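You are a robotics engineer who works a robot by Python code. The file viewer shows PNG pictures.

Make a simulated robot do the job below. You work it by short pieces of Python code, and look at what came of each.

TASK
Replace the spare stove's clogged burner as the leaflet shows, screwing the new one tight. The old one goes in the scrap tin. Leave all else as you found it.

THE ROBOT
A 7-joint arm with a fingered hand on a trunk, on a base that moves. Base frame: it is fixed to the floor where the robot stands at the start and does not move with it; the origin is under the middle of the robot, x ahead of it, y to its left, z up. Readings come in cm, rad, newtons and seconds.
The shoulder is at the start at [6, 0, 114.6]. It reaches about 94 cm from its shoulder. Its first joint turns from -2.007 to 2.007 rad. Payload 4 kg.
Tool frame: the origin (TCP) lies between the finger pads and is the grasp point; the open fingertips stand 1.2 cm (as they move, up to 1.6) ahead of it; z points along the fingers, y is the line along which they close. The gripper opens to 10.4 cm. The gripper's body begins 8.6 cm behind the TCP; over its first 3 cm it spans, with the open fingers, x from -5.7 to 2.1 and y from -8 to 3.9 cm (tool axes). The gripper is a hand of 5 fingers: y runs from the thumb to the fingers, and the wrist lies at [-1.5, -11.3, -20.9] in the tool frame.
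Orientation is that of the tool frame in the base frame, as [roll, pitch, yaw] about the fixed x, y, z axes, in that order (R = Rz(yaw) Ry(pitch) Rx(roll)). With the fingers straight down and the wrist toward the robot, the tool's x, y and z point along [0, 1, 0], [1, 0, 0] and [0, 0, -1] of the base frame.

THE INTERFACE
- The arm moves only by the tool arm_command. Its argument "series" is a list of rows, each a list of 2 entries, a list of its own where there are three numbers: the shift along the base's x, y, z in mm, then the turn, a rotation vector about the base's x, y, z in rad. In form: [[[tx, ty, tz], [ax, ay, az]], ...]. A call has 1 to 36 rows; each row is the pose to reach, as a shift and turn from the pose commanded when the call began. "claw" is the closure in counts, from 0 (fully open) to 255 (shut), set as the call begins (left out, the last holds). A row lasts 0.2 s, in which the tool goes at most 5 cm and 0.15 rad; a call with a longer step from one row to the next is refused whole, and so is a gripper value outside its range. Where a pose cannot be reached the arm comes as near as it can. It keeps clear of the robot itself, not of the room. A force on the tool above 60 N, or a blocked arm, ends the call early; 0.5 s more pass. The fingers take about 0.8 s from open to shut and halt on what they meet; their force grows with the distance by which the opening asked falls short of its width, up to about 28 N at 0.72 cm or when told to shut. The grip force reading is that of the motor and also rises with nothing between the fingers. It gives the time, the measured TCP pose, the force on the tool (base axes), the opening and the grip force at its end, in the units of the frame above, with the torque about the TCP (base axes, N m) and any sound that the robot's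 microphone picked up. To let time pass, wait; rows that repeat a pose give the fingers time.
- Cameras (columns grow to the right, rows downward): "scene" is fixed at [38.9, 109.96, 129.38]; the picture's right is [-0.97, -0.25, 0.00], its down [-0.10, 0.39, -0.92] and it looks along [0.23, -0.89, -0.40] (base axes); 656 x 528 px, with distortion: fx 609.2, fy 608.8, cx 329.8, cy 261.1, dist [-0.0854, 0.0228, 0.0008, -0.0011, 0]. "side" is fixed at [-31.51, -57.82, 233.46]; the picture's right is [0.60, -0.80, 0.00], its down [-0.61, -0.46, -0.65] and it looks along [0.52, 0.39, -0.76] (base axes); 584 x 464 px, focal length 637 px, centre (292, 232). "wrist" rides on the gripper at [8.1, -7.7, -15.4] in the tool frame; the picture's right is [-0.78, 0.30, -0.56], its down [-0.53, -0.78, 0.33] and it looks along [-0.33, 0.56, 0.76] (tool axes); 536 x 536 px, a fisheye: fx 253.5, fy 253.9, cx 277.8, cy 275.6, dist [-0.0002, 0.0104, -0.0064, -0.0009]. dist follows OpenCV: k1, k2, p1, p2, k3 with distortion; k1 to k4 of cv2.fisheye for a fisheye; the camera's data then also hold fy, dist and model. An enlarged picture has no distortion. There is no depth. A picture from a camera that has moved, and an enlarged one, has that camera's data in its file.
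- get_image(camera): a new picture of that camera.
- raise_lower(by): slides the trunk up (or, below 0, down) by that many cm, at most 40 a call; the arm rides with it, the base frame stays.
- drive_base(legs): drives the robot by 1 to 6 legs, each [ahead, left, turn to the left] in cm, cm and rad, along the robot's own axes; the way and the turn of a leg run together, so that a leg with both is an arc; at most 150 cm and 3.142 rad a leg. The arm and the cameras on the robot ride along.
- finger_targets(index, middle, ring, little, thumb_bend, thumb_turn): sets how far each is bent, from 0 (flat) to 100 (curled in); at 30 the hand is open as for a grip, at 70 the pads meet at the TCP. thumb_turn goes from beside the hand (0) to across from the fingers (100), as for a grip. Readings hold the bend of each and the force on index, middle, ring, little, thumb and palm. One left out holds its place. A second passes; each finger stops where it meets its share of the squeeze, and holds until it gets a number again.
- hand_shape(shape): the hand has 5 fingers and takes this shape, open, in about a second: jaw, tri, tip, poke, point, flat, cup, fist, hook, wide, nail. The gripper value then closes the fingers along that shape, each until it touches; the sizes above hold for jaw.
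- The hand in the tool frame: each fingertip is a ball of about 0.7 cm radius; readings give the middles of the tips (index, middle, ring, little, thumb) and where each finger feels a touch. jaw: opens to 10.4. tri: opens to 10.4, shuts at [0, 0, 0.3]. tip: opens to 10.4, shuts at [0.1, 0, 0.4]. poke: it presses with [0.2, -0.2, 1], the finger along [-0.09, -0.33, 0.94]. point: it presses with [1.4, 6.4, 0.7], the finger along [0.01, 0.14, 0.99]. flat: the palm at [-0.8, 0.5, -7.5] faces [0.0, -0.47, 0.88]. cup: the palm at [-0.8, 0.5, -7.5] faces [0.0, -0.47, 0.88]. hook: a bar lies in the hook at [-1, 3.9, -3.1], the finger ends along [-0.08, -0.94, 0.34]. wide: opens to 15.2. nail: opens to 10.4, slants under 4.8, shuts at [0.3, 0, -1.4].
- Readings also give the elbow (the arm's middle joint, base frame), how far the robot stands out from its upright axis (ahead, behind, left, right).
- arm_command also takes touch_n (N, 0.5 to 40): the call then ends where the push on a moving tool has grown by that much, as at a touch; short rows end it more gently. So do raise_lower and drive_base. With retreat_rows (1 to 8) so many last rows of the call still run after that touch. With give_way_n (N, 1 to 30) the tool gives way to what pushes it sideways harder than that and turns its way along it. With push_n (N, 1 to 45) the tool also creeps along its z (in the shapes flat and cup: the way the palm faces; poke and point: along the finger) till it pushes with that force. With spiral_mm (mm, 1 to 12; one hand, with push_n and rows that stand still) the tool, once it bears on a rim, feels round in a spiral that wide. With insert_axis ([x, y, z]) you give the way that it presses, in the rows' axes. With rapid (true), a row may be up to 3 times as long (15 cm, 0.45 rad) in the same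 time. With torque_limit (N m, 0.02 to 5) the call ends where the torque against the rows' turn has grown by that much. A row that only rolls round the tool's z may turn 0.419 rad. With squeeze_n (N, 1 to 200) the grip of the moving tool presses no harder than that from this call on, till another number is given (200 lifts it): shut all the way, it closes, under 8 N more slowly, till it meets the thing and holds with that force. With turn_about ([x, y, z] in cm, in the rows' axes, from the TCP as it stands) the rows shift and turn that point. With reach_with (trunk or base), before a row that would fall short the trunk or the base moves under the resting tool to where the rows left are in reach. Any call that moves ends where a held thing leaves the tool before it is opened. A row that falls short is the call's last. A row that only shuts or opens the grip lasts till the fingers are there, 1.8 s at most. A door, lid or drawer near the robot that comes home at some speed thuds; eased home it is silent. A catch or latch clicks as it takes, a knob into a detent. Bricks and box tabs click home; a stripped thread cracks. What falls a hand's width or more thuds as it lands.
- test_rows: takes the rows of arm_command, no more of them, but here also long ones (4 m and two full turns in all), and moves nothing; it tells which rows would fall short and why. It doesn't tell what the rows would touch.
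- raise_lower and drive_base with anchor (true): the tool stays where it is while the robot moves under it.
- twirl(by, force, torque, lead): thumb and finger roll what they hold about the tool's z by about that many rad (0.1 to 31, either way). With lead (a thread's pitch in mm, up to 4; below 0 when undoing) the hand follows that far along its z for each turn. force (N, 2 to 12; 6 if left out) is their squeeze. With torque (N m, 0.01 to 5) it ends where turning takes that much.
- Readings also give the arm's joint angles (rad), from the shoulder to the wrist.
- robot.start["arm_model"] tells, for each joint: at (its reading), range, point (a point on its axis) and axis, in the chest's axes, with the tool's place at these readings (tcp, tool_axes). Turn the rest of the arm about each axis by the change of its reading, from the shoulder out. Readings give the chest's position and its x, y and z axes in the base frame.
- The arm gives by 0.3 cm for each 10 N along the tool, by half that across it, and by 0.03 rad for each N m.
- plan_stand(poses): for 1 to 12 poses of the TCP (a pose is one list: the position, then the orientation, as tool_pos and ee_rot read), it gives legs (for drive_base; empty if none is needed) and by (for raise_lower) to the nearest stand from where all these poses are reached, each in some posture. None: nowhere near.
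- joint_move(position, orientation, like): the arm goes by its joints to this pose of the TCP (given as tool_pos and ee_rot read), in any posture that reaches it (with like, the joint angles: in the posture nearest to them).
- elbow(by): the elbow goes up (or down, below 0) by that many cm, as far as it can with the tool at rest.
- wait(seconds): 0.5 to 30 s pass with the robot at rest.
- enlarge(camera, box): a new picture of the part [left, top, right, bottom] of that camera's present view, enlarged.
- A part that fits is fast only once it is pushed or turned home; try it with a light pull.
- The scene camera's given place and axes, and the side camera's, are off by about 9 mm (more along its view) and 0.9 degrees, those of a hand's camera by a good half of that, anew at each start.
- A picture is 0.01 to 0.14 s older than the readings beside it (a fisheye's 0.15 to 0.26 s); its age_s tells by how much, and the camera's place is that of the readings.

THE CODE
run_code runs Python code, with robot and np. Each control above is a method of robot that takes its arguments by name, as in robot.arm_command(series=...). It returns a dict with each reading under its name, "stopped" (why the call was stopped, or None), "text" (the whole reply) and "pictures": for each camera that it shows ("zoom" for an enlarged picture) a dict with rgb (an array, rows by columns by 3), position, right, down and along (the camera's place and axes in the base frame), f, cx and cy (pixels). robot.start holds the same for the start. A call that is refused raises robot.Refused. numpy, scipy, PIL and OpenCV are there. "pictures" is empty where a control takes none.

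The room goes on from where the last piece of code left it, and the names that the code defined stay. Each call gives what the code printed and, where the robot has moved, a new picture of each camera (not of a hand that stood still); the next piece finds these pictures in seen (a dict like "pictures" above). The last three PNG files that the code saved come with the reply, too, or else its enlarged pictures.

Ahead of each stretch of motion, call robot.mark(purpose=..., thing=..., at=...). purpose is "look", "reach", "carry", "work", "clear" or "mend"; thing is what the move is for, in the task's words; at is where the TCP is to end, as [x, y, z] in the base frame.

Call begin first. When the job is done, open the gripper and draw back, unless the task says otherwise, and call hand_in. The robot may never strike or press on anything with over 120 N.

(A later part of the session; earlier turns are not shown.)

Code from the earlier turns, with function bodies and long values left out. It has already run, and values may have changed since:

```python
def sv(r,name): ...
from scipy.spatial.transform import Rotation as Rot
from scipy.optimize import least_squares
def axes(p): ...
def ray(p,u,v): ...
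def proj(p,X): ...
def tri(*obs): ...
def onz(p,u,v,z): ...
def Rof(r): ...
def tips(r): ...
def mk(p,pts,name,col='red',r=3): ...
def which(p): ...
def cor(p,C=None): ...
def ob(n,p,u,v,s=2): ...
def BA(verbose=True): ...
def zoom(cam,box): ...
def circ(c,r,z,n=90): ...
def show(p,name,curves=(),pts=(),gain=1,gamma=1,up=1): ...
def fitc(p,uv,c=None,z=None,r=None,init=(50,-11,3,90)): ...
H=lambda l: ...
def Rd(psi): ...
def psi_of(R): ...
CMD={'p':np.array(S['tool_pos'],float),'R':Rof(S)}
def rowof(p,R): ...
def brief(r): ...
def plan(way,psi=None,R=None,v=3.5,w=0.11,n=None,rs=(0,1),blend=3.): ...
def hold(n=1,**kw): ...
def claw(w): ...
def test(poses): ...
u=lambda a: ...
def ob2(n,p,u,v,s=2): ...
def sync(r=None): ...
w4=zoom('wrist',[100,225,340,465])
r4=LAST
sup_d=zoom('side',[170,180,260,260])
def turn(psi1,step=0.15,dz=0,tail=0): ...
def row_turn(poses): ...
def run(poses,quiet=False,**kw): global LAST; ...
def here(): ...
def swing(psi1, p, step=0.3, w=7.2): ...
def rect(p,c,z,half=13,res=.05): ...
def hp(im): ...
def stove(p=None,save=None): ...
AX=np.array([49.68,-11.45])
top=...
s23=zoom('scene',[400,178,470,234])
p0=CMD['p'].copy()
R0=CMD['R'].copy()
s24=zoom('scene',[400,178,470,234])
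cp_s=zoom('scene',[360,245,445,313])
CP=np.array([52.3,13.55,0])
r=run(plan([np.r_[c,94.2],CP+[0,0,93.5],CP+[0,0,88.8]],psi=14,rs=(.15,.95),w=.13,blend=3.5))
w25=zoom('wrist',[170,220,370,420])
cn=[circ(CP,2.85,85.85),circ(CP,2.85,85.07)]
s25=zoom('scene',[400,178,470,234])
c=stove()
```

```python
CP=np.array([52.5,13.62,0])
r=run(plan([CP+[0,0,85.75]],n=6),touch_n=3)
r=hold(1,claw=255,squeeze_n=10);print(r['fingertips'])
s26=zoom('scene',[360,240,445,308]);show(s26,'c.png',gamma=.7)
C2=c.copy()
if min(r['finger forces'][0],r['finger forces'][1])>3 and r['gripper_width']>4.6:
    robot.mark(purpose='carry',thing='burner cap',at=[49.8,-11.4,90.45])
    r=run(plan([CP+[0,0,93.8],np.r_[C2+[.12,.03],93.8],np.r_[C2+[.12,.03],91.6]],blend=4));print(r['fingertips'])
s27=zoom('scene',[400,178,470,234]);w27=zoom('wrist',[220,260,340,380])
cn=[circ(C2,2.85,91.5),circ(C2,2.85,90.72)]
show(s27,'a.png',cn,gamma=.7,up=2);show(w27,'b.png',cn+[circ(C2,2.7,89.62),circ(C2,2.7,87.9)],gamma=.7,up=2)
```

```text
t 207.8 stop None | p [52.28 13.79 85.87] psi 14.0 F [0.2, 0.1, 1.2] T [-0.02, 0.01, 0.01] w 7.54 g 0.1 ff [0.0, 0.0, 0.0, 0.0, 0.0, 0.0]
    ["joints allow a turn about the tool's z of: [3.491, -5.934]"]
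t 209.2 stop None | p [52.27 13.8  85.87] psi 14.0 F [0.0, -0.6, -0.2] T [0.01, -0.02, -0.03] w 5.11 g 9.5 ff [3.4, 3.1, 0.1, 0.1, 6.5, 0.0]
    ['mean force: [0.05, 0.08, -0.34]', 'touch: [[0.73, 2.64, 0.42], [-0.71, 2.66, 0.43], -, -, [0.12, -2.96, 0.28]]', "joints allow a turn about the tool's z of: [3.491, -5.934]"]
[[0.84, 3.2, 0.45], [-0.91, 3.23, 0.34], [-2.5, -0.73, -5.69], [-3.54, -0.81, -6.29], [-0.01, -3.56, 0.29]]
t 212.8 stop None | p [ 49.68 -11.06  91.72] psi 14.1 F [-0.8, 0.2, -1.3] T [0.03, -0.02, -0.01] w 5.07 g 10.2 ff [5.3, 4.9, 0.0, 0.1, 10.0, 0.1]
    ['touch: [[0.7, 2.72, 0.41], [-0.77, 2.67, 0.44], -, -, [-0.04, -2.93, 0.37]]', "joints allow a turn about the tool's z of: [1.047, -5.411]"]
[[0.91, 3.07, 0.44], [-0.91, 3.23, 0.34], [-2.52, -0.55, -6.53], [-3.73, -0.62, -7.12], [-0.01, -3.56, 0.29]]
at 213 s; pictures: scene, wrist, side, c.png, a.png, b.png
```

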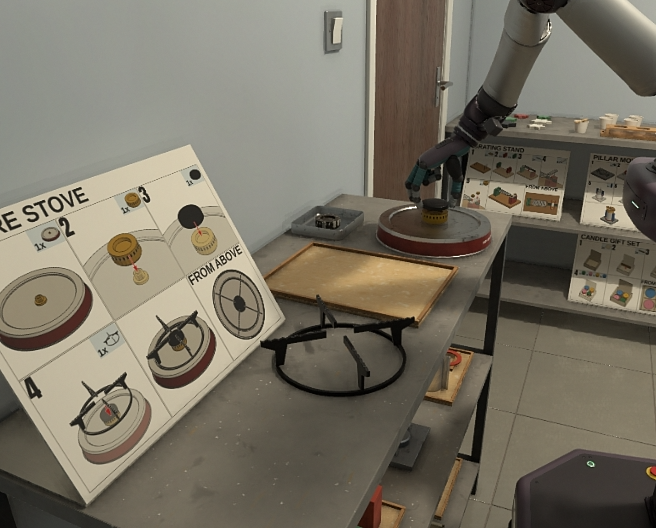

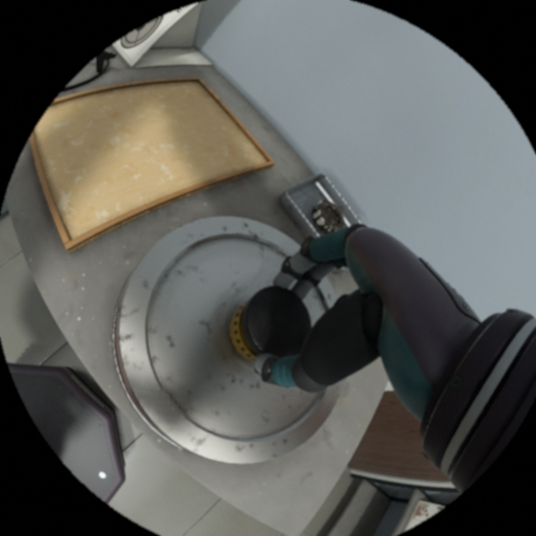

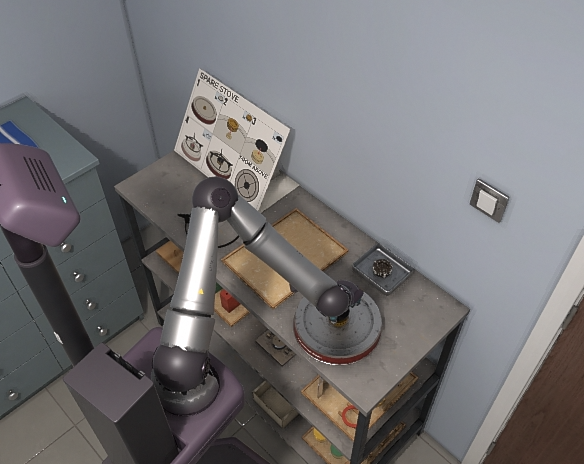

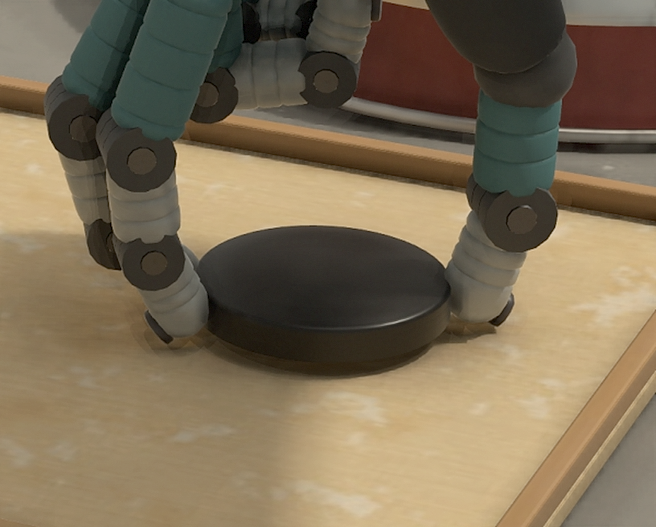

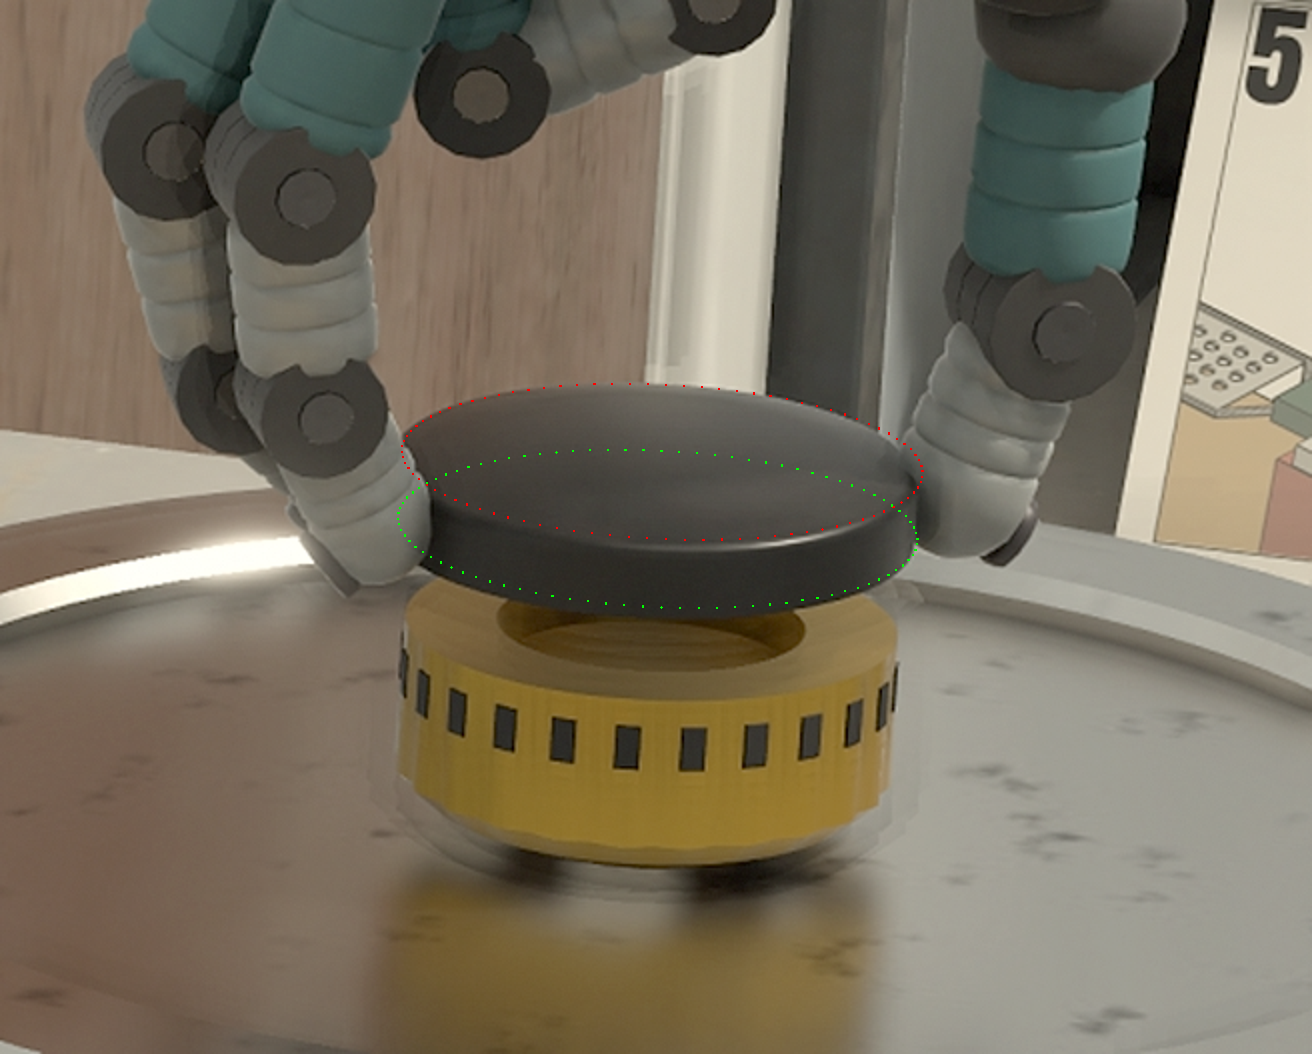

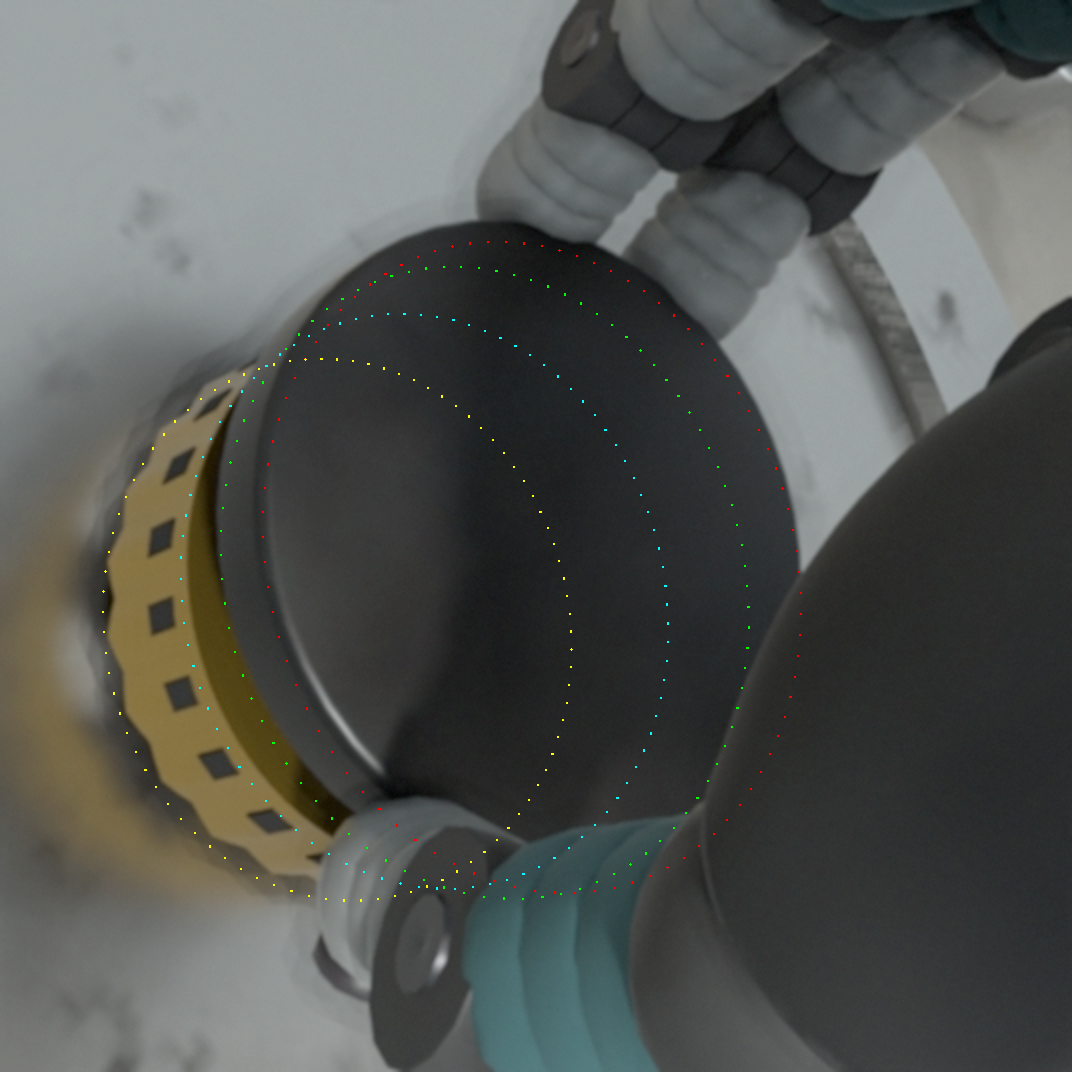

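```python
p0=CMD['p']+[0.02,-0.16,0];R0=CMD['R'].copy()
r=run([(p0-[0,0,z],R0) for z in (.15,.35,.55,.75,.9,1.05,1.2,1.35,1.5)],touch_n=3.5);print(r['fingertips'])
s28=zoom('scene',[400,178,470,234]);w28=zoom('wrist',[220,260,340,380])
cn=[circ(C2,2.85,90.4),circ(C2,2.85,89.62)]
show(s28,'a.png',cn,gamma=.7,up=2);show(w28,'b.png',cn+[circ(C2,2.7,87.9)],gamma=.7)
```

```text
t 215.0 stop stopped in row 8: the force on the tool changed by as much as was asked; the commanded pose now lies on the row's line, as far along as the tool got | p [ 49.88 -11.26  90.7 ] psi 14.0 F [-0.7, 1.1, -0.5] T [0.02, 0.02, -0.02] w 5.0 g 10.3 ff [5.3, 4.8, 0.1, 0.0, 10.2, 0.0]
    ['touch: [[0.63, 2.66, 0.41], [-0.75, 2.71, 0.42], -, -, [0.01, -3.05, 0.3]]', "joints allow a turn about the tool's z of: [4.189, -5.411]", "stopped in row 8: the force on the tool changed by as much as was asked; the commanded pose now lies on the row's line, as far along as the tool got"]
[[0.91, 3.07, 0.44], [-0.88, 3.12, 0.37], [-2.52, -0.55, -6.53], [-3.73, -0.62, -7.12], [-0.01, -3.56, 0.29]]
at 215 s; pictures: scene, wrist, side, a.png, b.png
```

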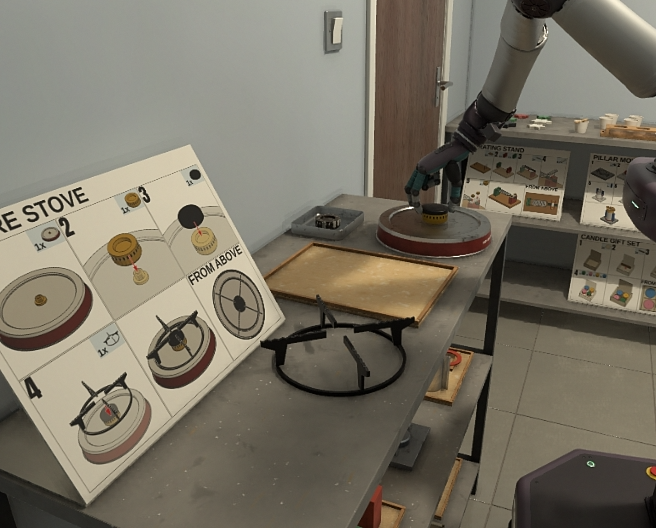

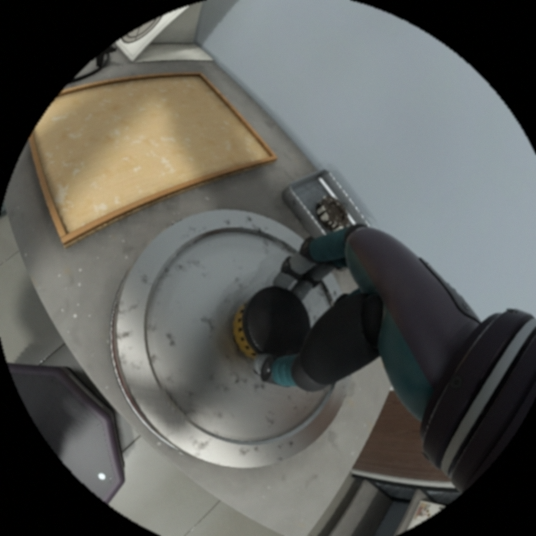

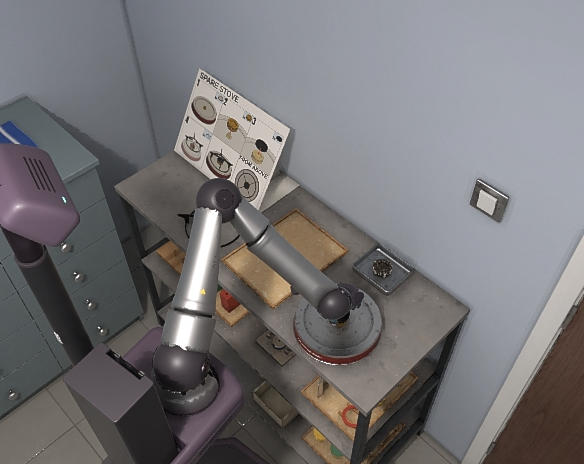

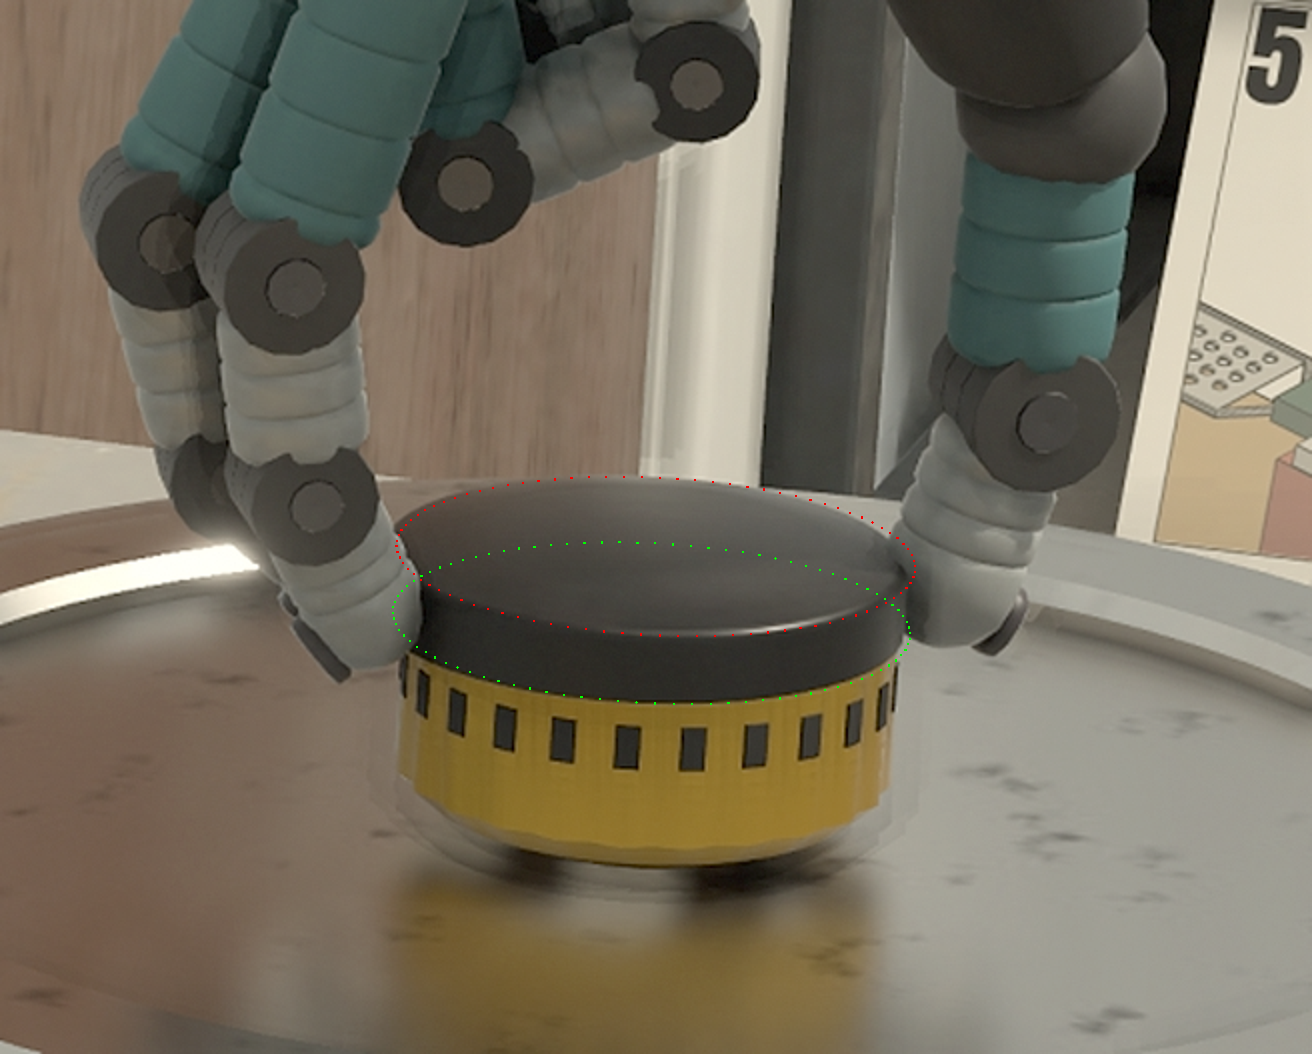

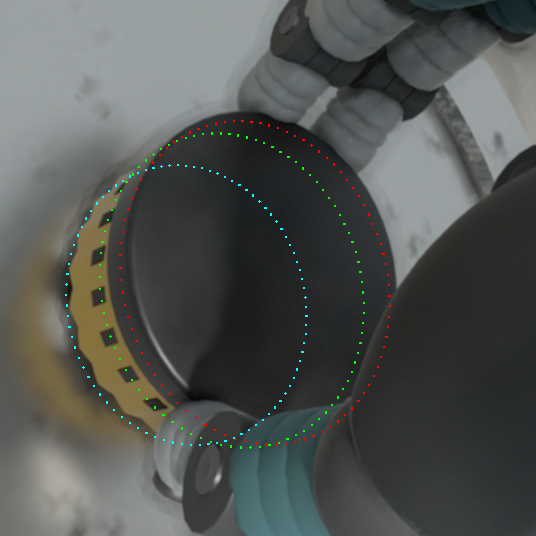

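```python
su_s=zoom('scene',[250,280,430,410]);su_d=zoom('side',[170,180,260,260])
show(su_s,'a.png',gamma=.7,up=2);show(w4,'b.png',gamma=.7,up=2);show(sup_d,'c.png',gamma=.7,up=2)
```

```text
at 215 s; pictures: a.png, b.png, c.png
```

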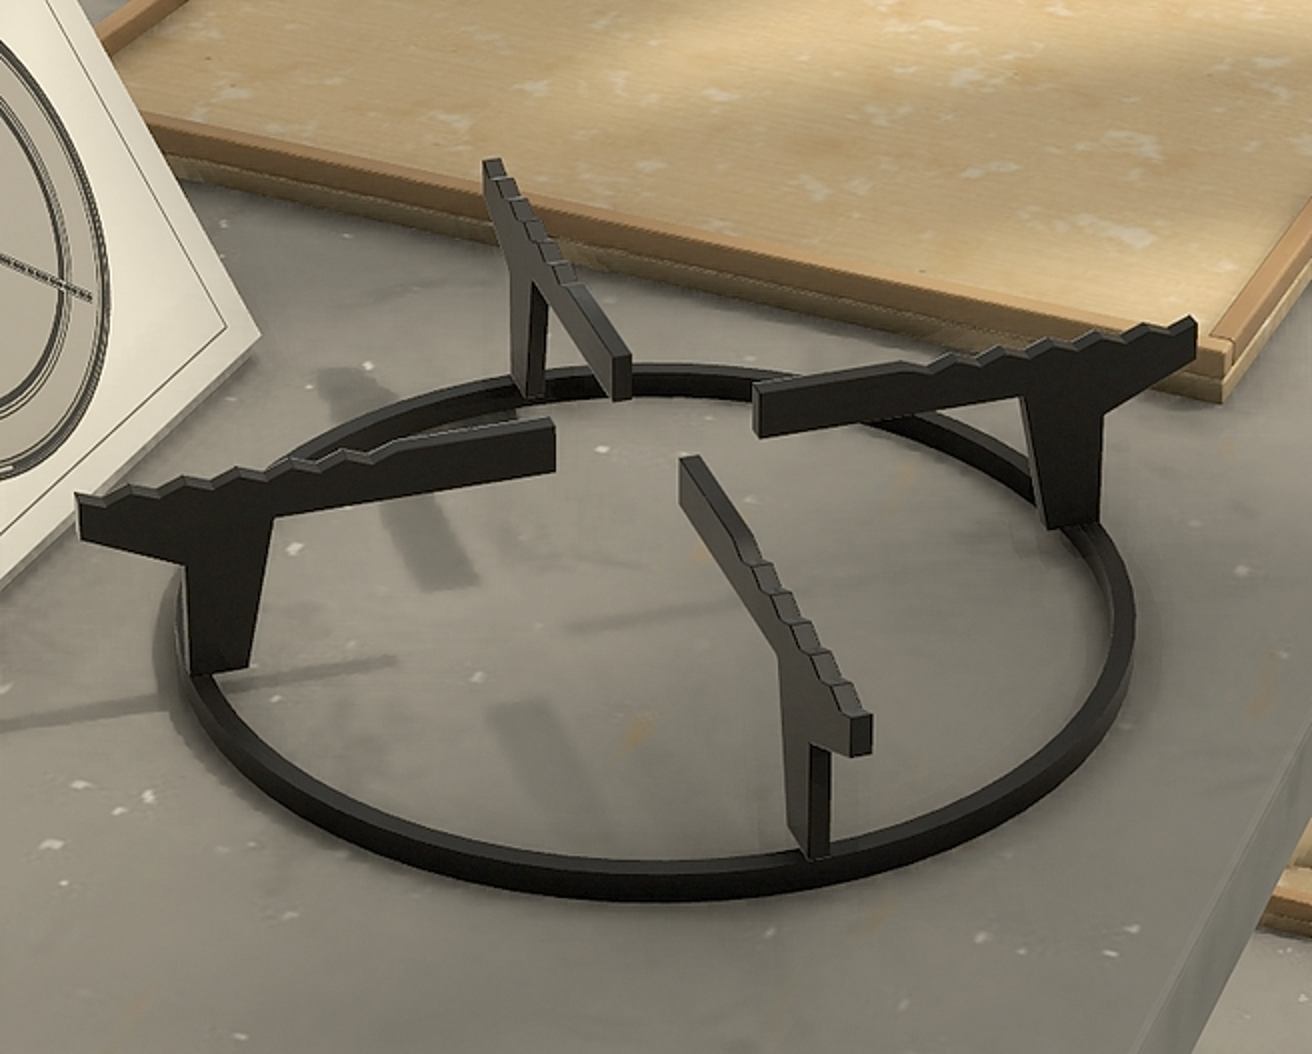

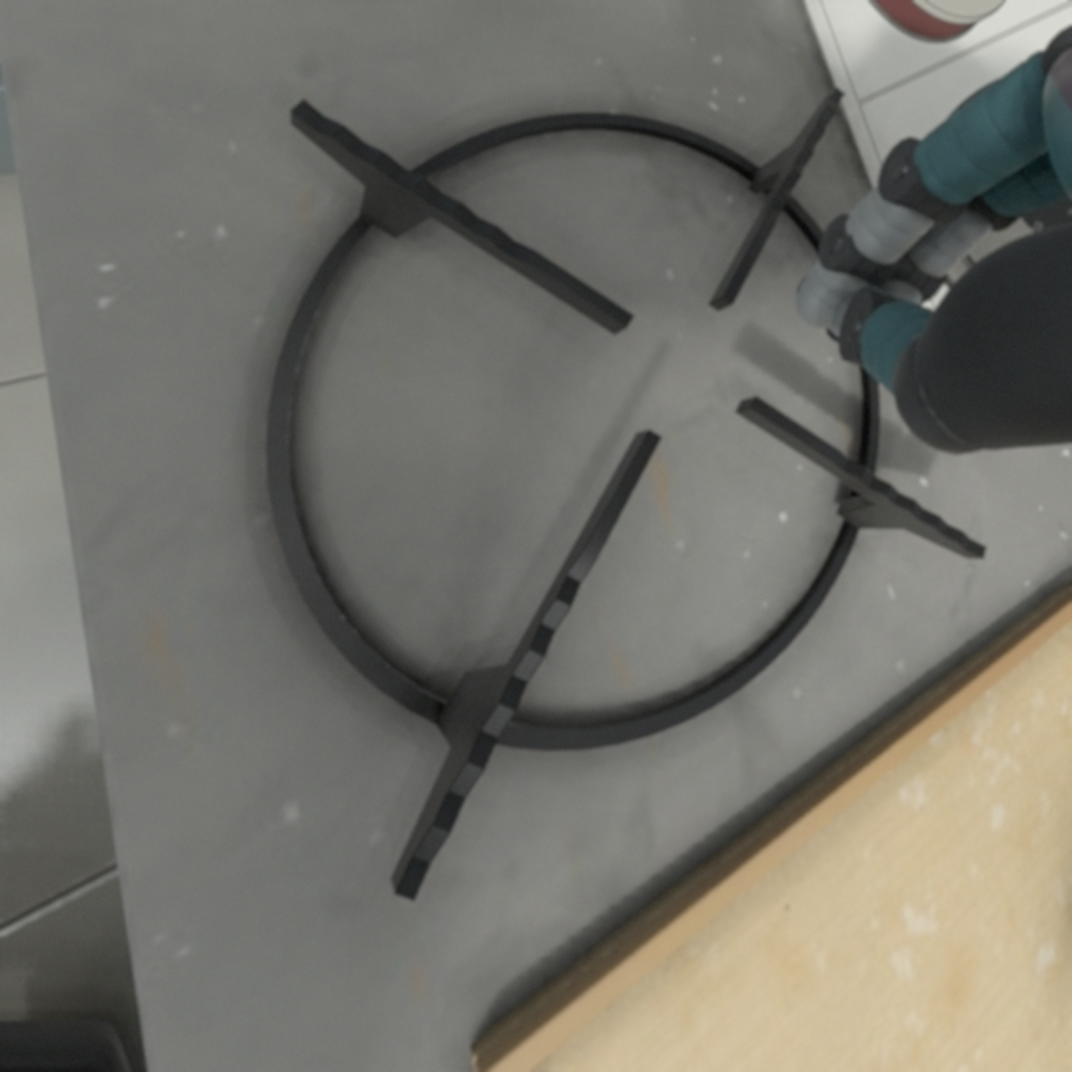

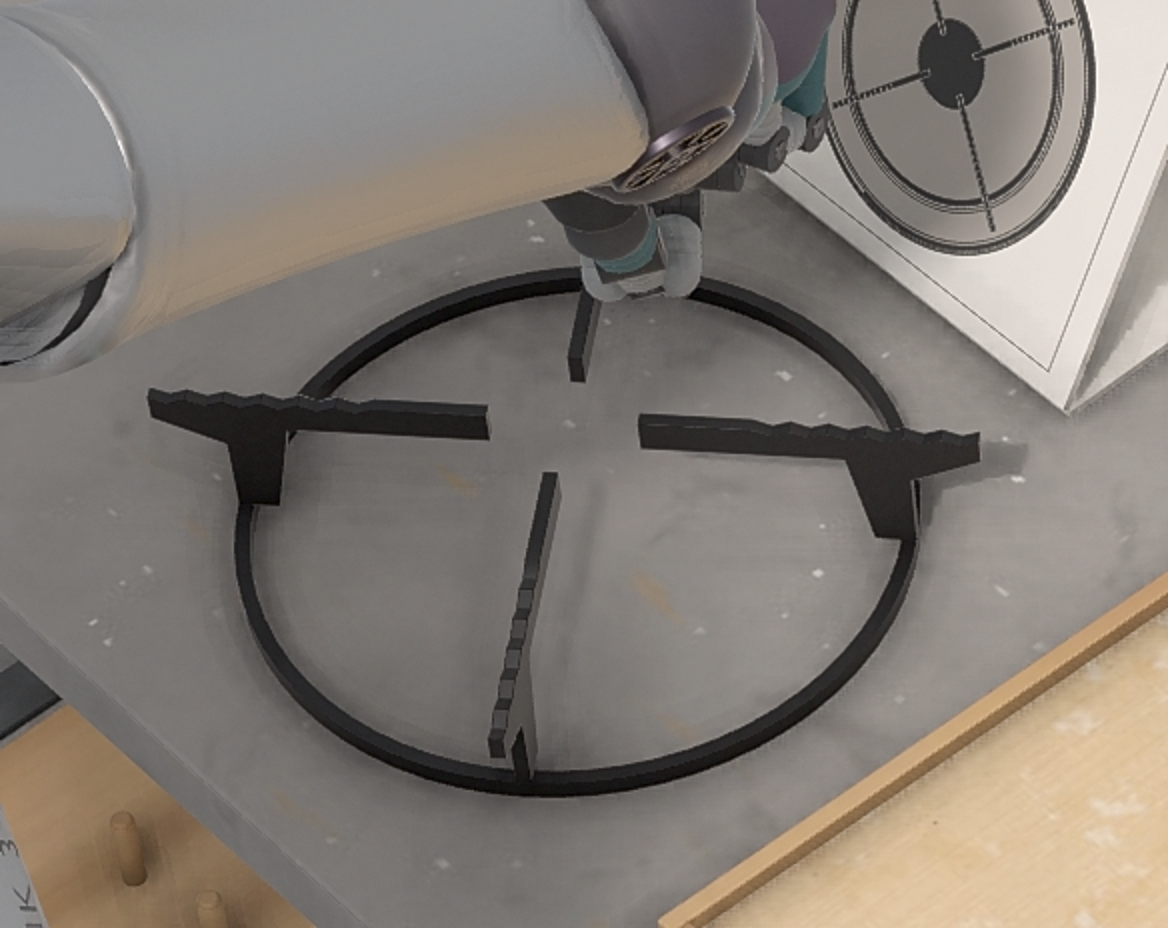

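```python
def supP(x,ri=2.0,ro=11.0):
    d={}
    for k,a in enumerate('ADCB'):
        d[a+'i']=np.array([x[0],x[1],x[2]])+ri*u(x[3]+90*k);d[a+'o']=np.array([x[0],x[1],x[2]])+ro*u(x[3]+90*k)
    return d
def fitsup(obs,x0):
    def f(x):
        P=supP(x,x[4],x[5]);return np.concatenate([proj(cor(p),P[n])[0]-[a/2-.25,b/2-.25] for p,l in obs for n,a,b in l])
    s=least_squares(f,x0,loss='soft_l1');print(s.x,np.abs(s.fun).max());return s.x
o1=(su_s,[('Ao',77,497),('Ai',552,420),('Bo',492,159),('Bi',622,355),('Ci',757,385),('Co',1193,319),('Di',690,457),('Do',862,715)])
o2=(w4,[('Ao',839,92),('Ai',728,301),('Bi',754,402),('Bo',984,551),('Ci',651,434),('Co',406,895),('Di',629,320),('Do',299,104)])
o3=(sup_d,[('Ai',577,360),('Bi',640,417),('Bo',979,436),('Ci',550,473),('Co',496,741),('Di',487,409),('Do',150,393)])
xs=fitsup([o1,o2,o3],[57,42,88.6,37,2,11]);fitsup([o1,o3],xs);fitsup([o2],xs);fitsup([o1],xs)
P=supP(xs)
q=cor(su_s)
# heights of the end faces
for n,pix in (('Do',(862,755)),('Bi',(622,400)),('Ao',(82,540)),('Ai',(556,470))):
    zz=least_squares(lambda z:proj(q,P[n]+[0,0,z[0]])[0]-[pix[0]/2-.25,pix[1]/2-.25],[0]).x;print(n,zz)
print(fitc(su_s,H([(176,620),(300,812),(660,902),(1000,820),(1133,660)]),c=xs[:2],init=(57,42,9,84)))
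print(onz(cor(sup_d),1068/2,414/2,83.85),onz(cor(sup_d),760/2,176/2,83.85))
```

```text
[56.93 39.5  88.57 32.5   2.04 10.95] 5.560534587140694
[57.02 39.56 88.59 32.41  2.03 11.01] 4.056479922053995
[56.44 39.55 89.42 32.51  1.94 10.37] 1.791889313489321
[57.05 39.55 88.61 32.44  2.03 11.  ] 1.4961190844200871
Do [-0.73]
Bi [-0.94]
Ao [-0.87]
Ai [-1.02]
((array([56.93, 39.5 ]), np.float64(9.167443376474175), np.float64(83.9977114844324)), np.float64(0.155))
[67.92 31.7  83.85] [69.69 44.17 83.85]
at 215 s; pictures: none, as the robot has not moved
```

```python
CMD['p']=np.array([49.78,-11.3,90.68]);CMD['R']=Rd(14)
robot.mark(purpose='clear',thing='burner cap',at=[49.8,-11.3,95])
r=hold(1,claw=0)
SC=np.array([57.0,39.53,0]);GA=SC+6.52*u(32.5)
robot.mark(purpose='reach',thing='pan support',at=[float(GA[0]),float(GA[1]),88.5])
r=run(plan([[49.9,-11,96.5],GA+[-1,-3,96],GA+[0,0,92.3]],psi=32.5,rs=(.15,.95),v=4.6,blend=4))
r=robot.hand_shape(shape='tip');LAST=r;brief(r);print(r['fingertips'],r['ee_rot'],r['joint angles'])
w30=zoom('wrist',[140,190,380,430]);s30=zoom('scene',[235,240,405,376])
show(w30,'a.png',pts=np.r_[tips(r),list(P.values())],gamma=.7,up=2);show(s30,'b.png',pts=np.r_[tips(r),list(P.values())],gamma=.7,up=2)
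s31=zoom('scene',[400,178,470,234]);show(s31,'c.png',cn,gamma=.7);c=stove()
```

```text
t 220.1 stop None | p [ 49.88 -11.23  90.65] psi 14.0 F [-0.5, 0.3, 0.0] T [0.0, -0.02, -0.01] w 9.79 g 0.1 ff [0.0, 0.0, 0.0, 0.0, 0.1, 0.1]
    ['mean force: [-0.05, 0.0, 0.05]', "joints allow a turn about the tool's z of: [4.189, -5.411]"]
t 225.4 stop None | p [62.43 42.92 92.35] psi 32.1 F [0.1, -0.4, 0.2] T [0.01, 0.01, -0.01] w 9.79 g 0.0 ff [0.0, 0.0, 0.0, 0.1, 0.1, 0.0]
    ["joints allow a turn about the tool's z of: [0.175, -1.222]"]
t 226.7 stop None | p [62.43 42.91 92.36] psi 32.1 F [0.3, 0.3, -0.4] T [0.01, 0.01, 0.0] w 9.76 g 0.0 ff [0.1, 0.1, 0.1, 0.0, 0.0, 0.0]
[[0.08, 5.82, 0.16], [-0.92, -0.37, -4.6], [-2.47, -0.73, -5.49], [-3.6, -0.85, -6.23], [-0.08, -5.96, 0.0]] [3.139, -0.003, 2.131] [-1.108, 1.271, -1.007, 1.127, -1.716, -0.66, 2.499]
stove shift [-0.07 -0.06] turn deg 0.2 centre [ 49.7  -11.41]
at 231 s; pictures: scene, wrist, side, a.png, b.png, c.png
```

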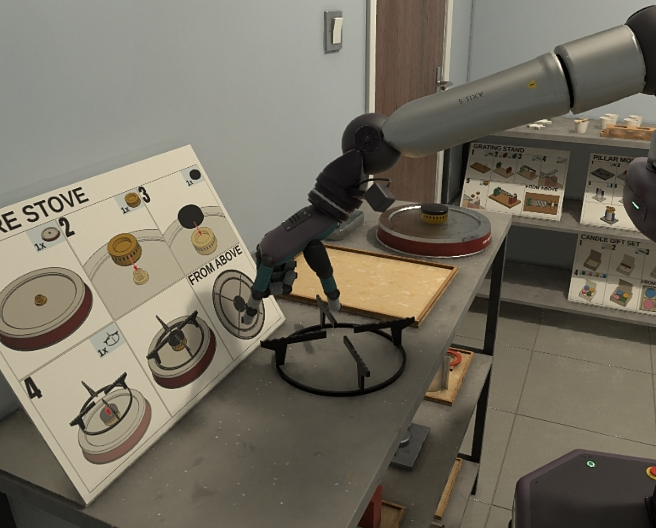

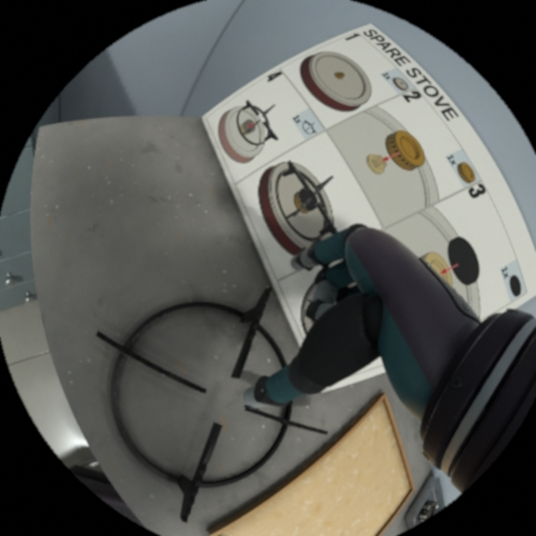

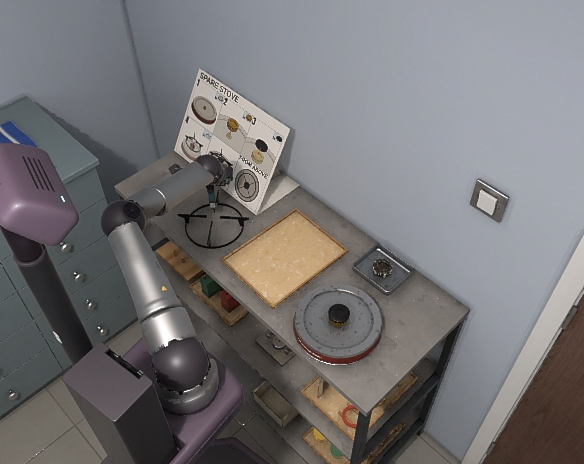

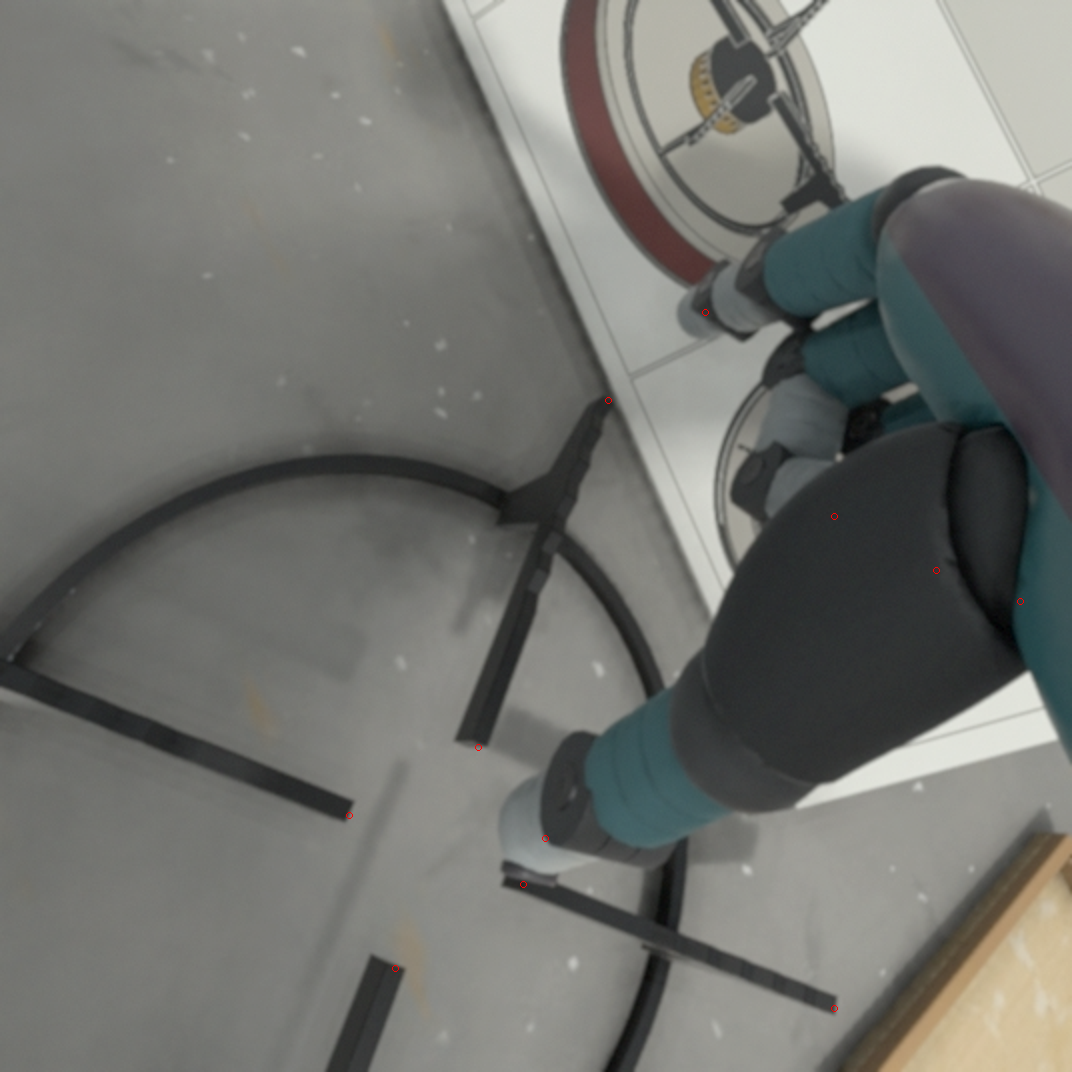

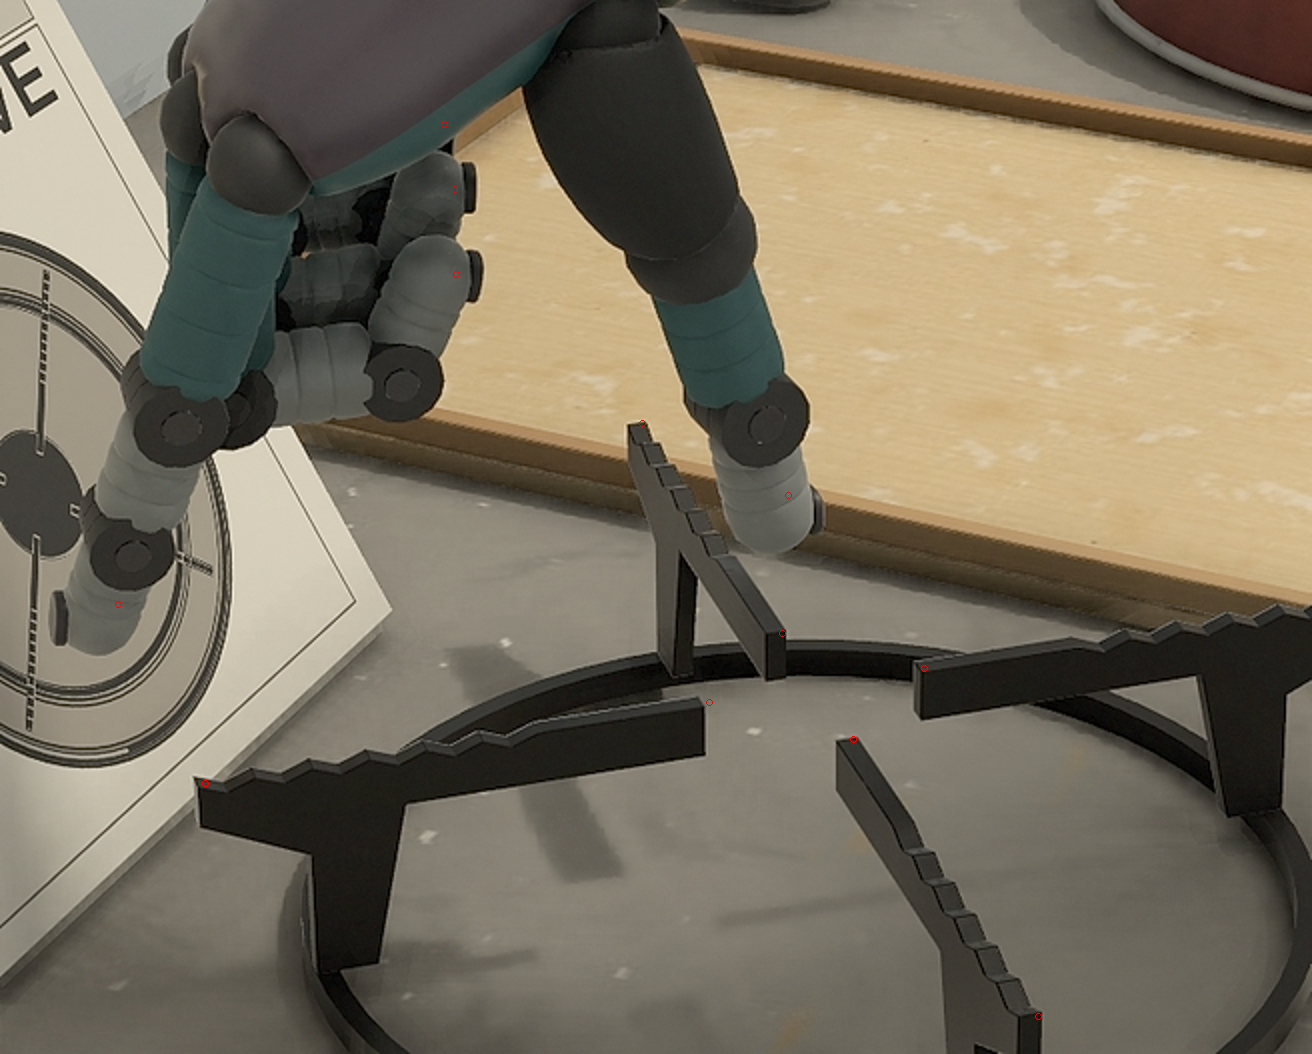

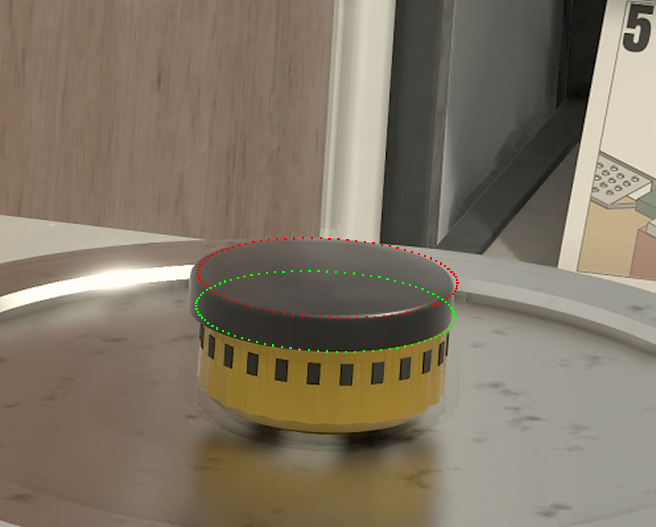

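```python
def fitsup2(obs,x0):
    def f(x):
        Q=supP(x,2.03,11.0);return np.concatenate([proj(cor(p),Q[n])[0]-[a/2-.25,b/2-.25] for p,l in obs for n,a,b in l])
    s=least_squares(f,x0[:4],loss='soft_l1');print(s.x,np.abs(s.fun).max());return s.x
o4=(w30,[('Ai',477,741),('Ao',604,396),('Bo',836,1003),('Ci',392,964),('Di',351,808)])
fitsup2([o2],xs);xw=fitsup2([o4],xs);fitsup2([o1],xs);fitsup2([o2,o4],xs)
print((w30['position']-np.array(LAST['tool_pos']))@Rof(LAST),(w4['position']-np.array(r4['tool_pos']))@Rof(r4))
for n,a,b in (('index',(w30,703,312),(s30,103,617)),('thumb',(w30,538,832),(s30,768,510))):
    X=tri((cor(a[0]),a[1]/2-.25,a[2]/2-.25),(cor(b[0]),b[1]/2-.25,b[2]/2-.25));print(n,X,tips(LAST)[0 if n=='index' else 4])
for n,a,b in (('Ao',(w30,604,396),(s30,197,779)),('Ai',(w30,477,741),(s30,702,700))):
    X=tri((cor(a[0]),a[1]/2-.25,a[2]/2-.25),(cor(b[0]),b[1]/2-.25,b[2]/2-.25));print(n,X,P[n])
```

```text
[56.94 39.49 88.33 32.51] 2.0718006234312156
[56.95 39.62 88.6  32.62] 2.18233317951416
[57.04 39.58 88.63 32.44] 1.4958737089152692
[56.96 39.51 88.35 32.57] 3.4452262575098302
[  8.04  -7.72 -15.45] [  8.13  -7.85 -15.29]
index (array([67.57, 46.12, 91.94]), array([0.02, 0.02])) [67.32 46.07 92.22]
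thumb (array([57.65, 39.71, 92.  ]), array([0.13, 0.13])) [57.42 39.68 92.34]
Ao (array([66.22, 45.57, 88.65]), array([0.1, 0.1])) [66.2  45.41 88.57]
Ai (array([58.66, 40.73, 88.67]), array([0.05, 0.05])) [58.61 40.58 88.57]
at 231 s; pictures: none, as the robot has not moved
```

```python
Rt=CMD['R']@Rot.from_rotvec([np.radians(-1.6),0,0]).as_matrix()
Rt=Rot.from_rotvec([0,0,np.radians(.3)]).as_matrix()@Rt
tg=CMD['p']+[-0.12,0.185,0];tg[2]=88.55
r=run(plan([tg+[0,0,2],tg],R=Rt,n=7,rs=(0,.6)),touch_n=3);print(r['fingertips'],r['ee_rot'])
w32=zoom('wrist',[170,220,370,420]);s32=zoom('scene',[235,290,355,386])
show(w32,'a.png',pts=tips(r),gamma=.7,up=2);show(s32,'b.png',pts=tips(r),gamma=.7,up=2)
d32=zoom('side',[170,165,260,245]);show(d32,'c.png',gamma=.7)
```

```text
t 235.2 stop None | p [62.31 43.07 88.4 ] psi 32.5 F [-0.7, -0.1, 0.2] T [0.02, -0.01, 0.03] w 9.77 g 0.0 ff [0.0, 0.0, 0.0, 0.1, 0.1, 0.0]
    ["joints allow a turn about the tool's z of: [0.175, -1.396]"]
[[0.08, 5.82, 0.16], [-0.87, -0.32, -4.68], [-2.47, -0.73, -5.49], [-3.6, -0.85, -6.23], [-0.08, -5.96, 0.0]] [3.117, 0.0, 2.138]
at 239 s; pictures: scene, wrist, side, a.png, b.png, c.png
```

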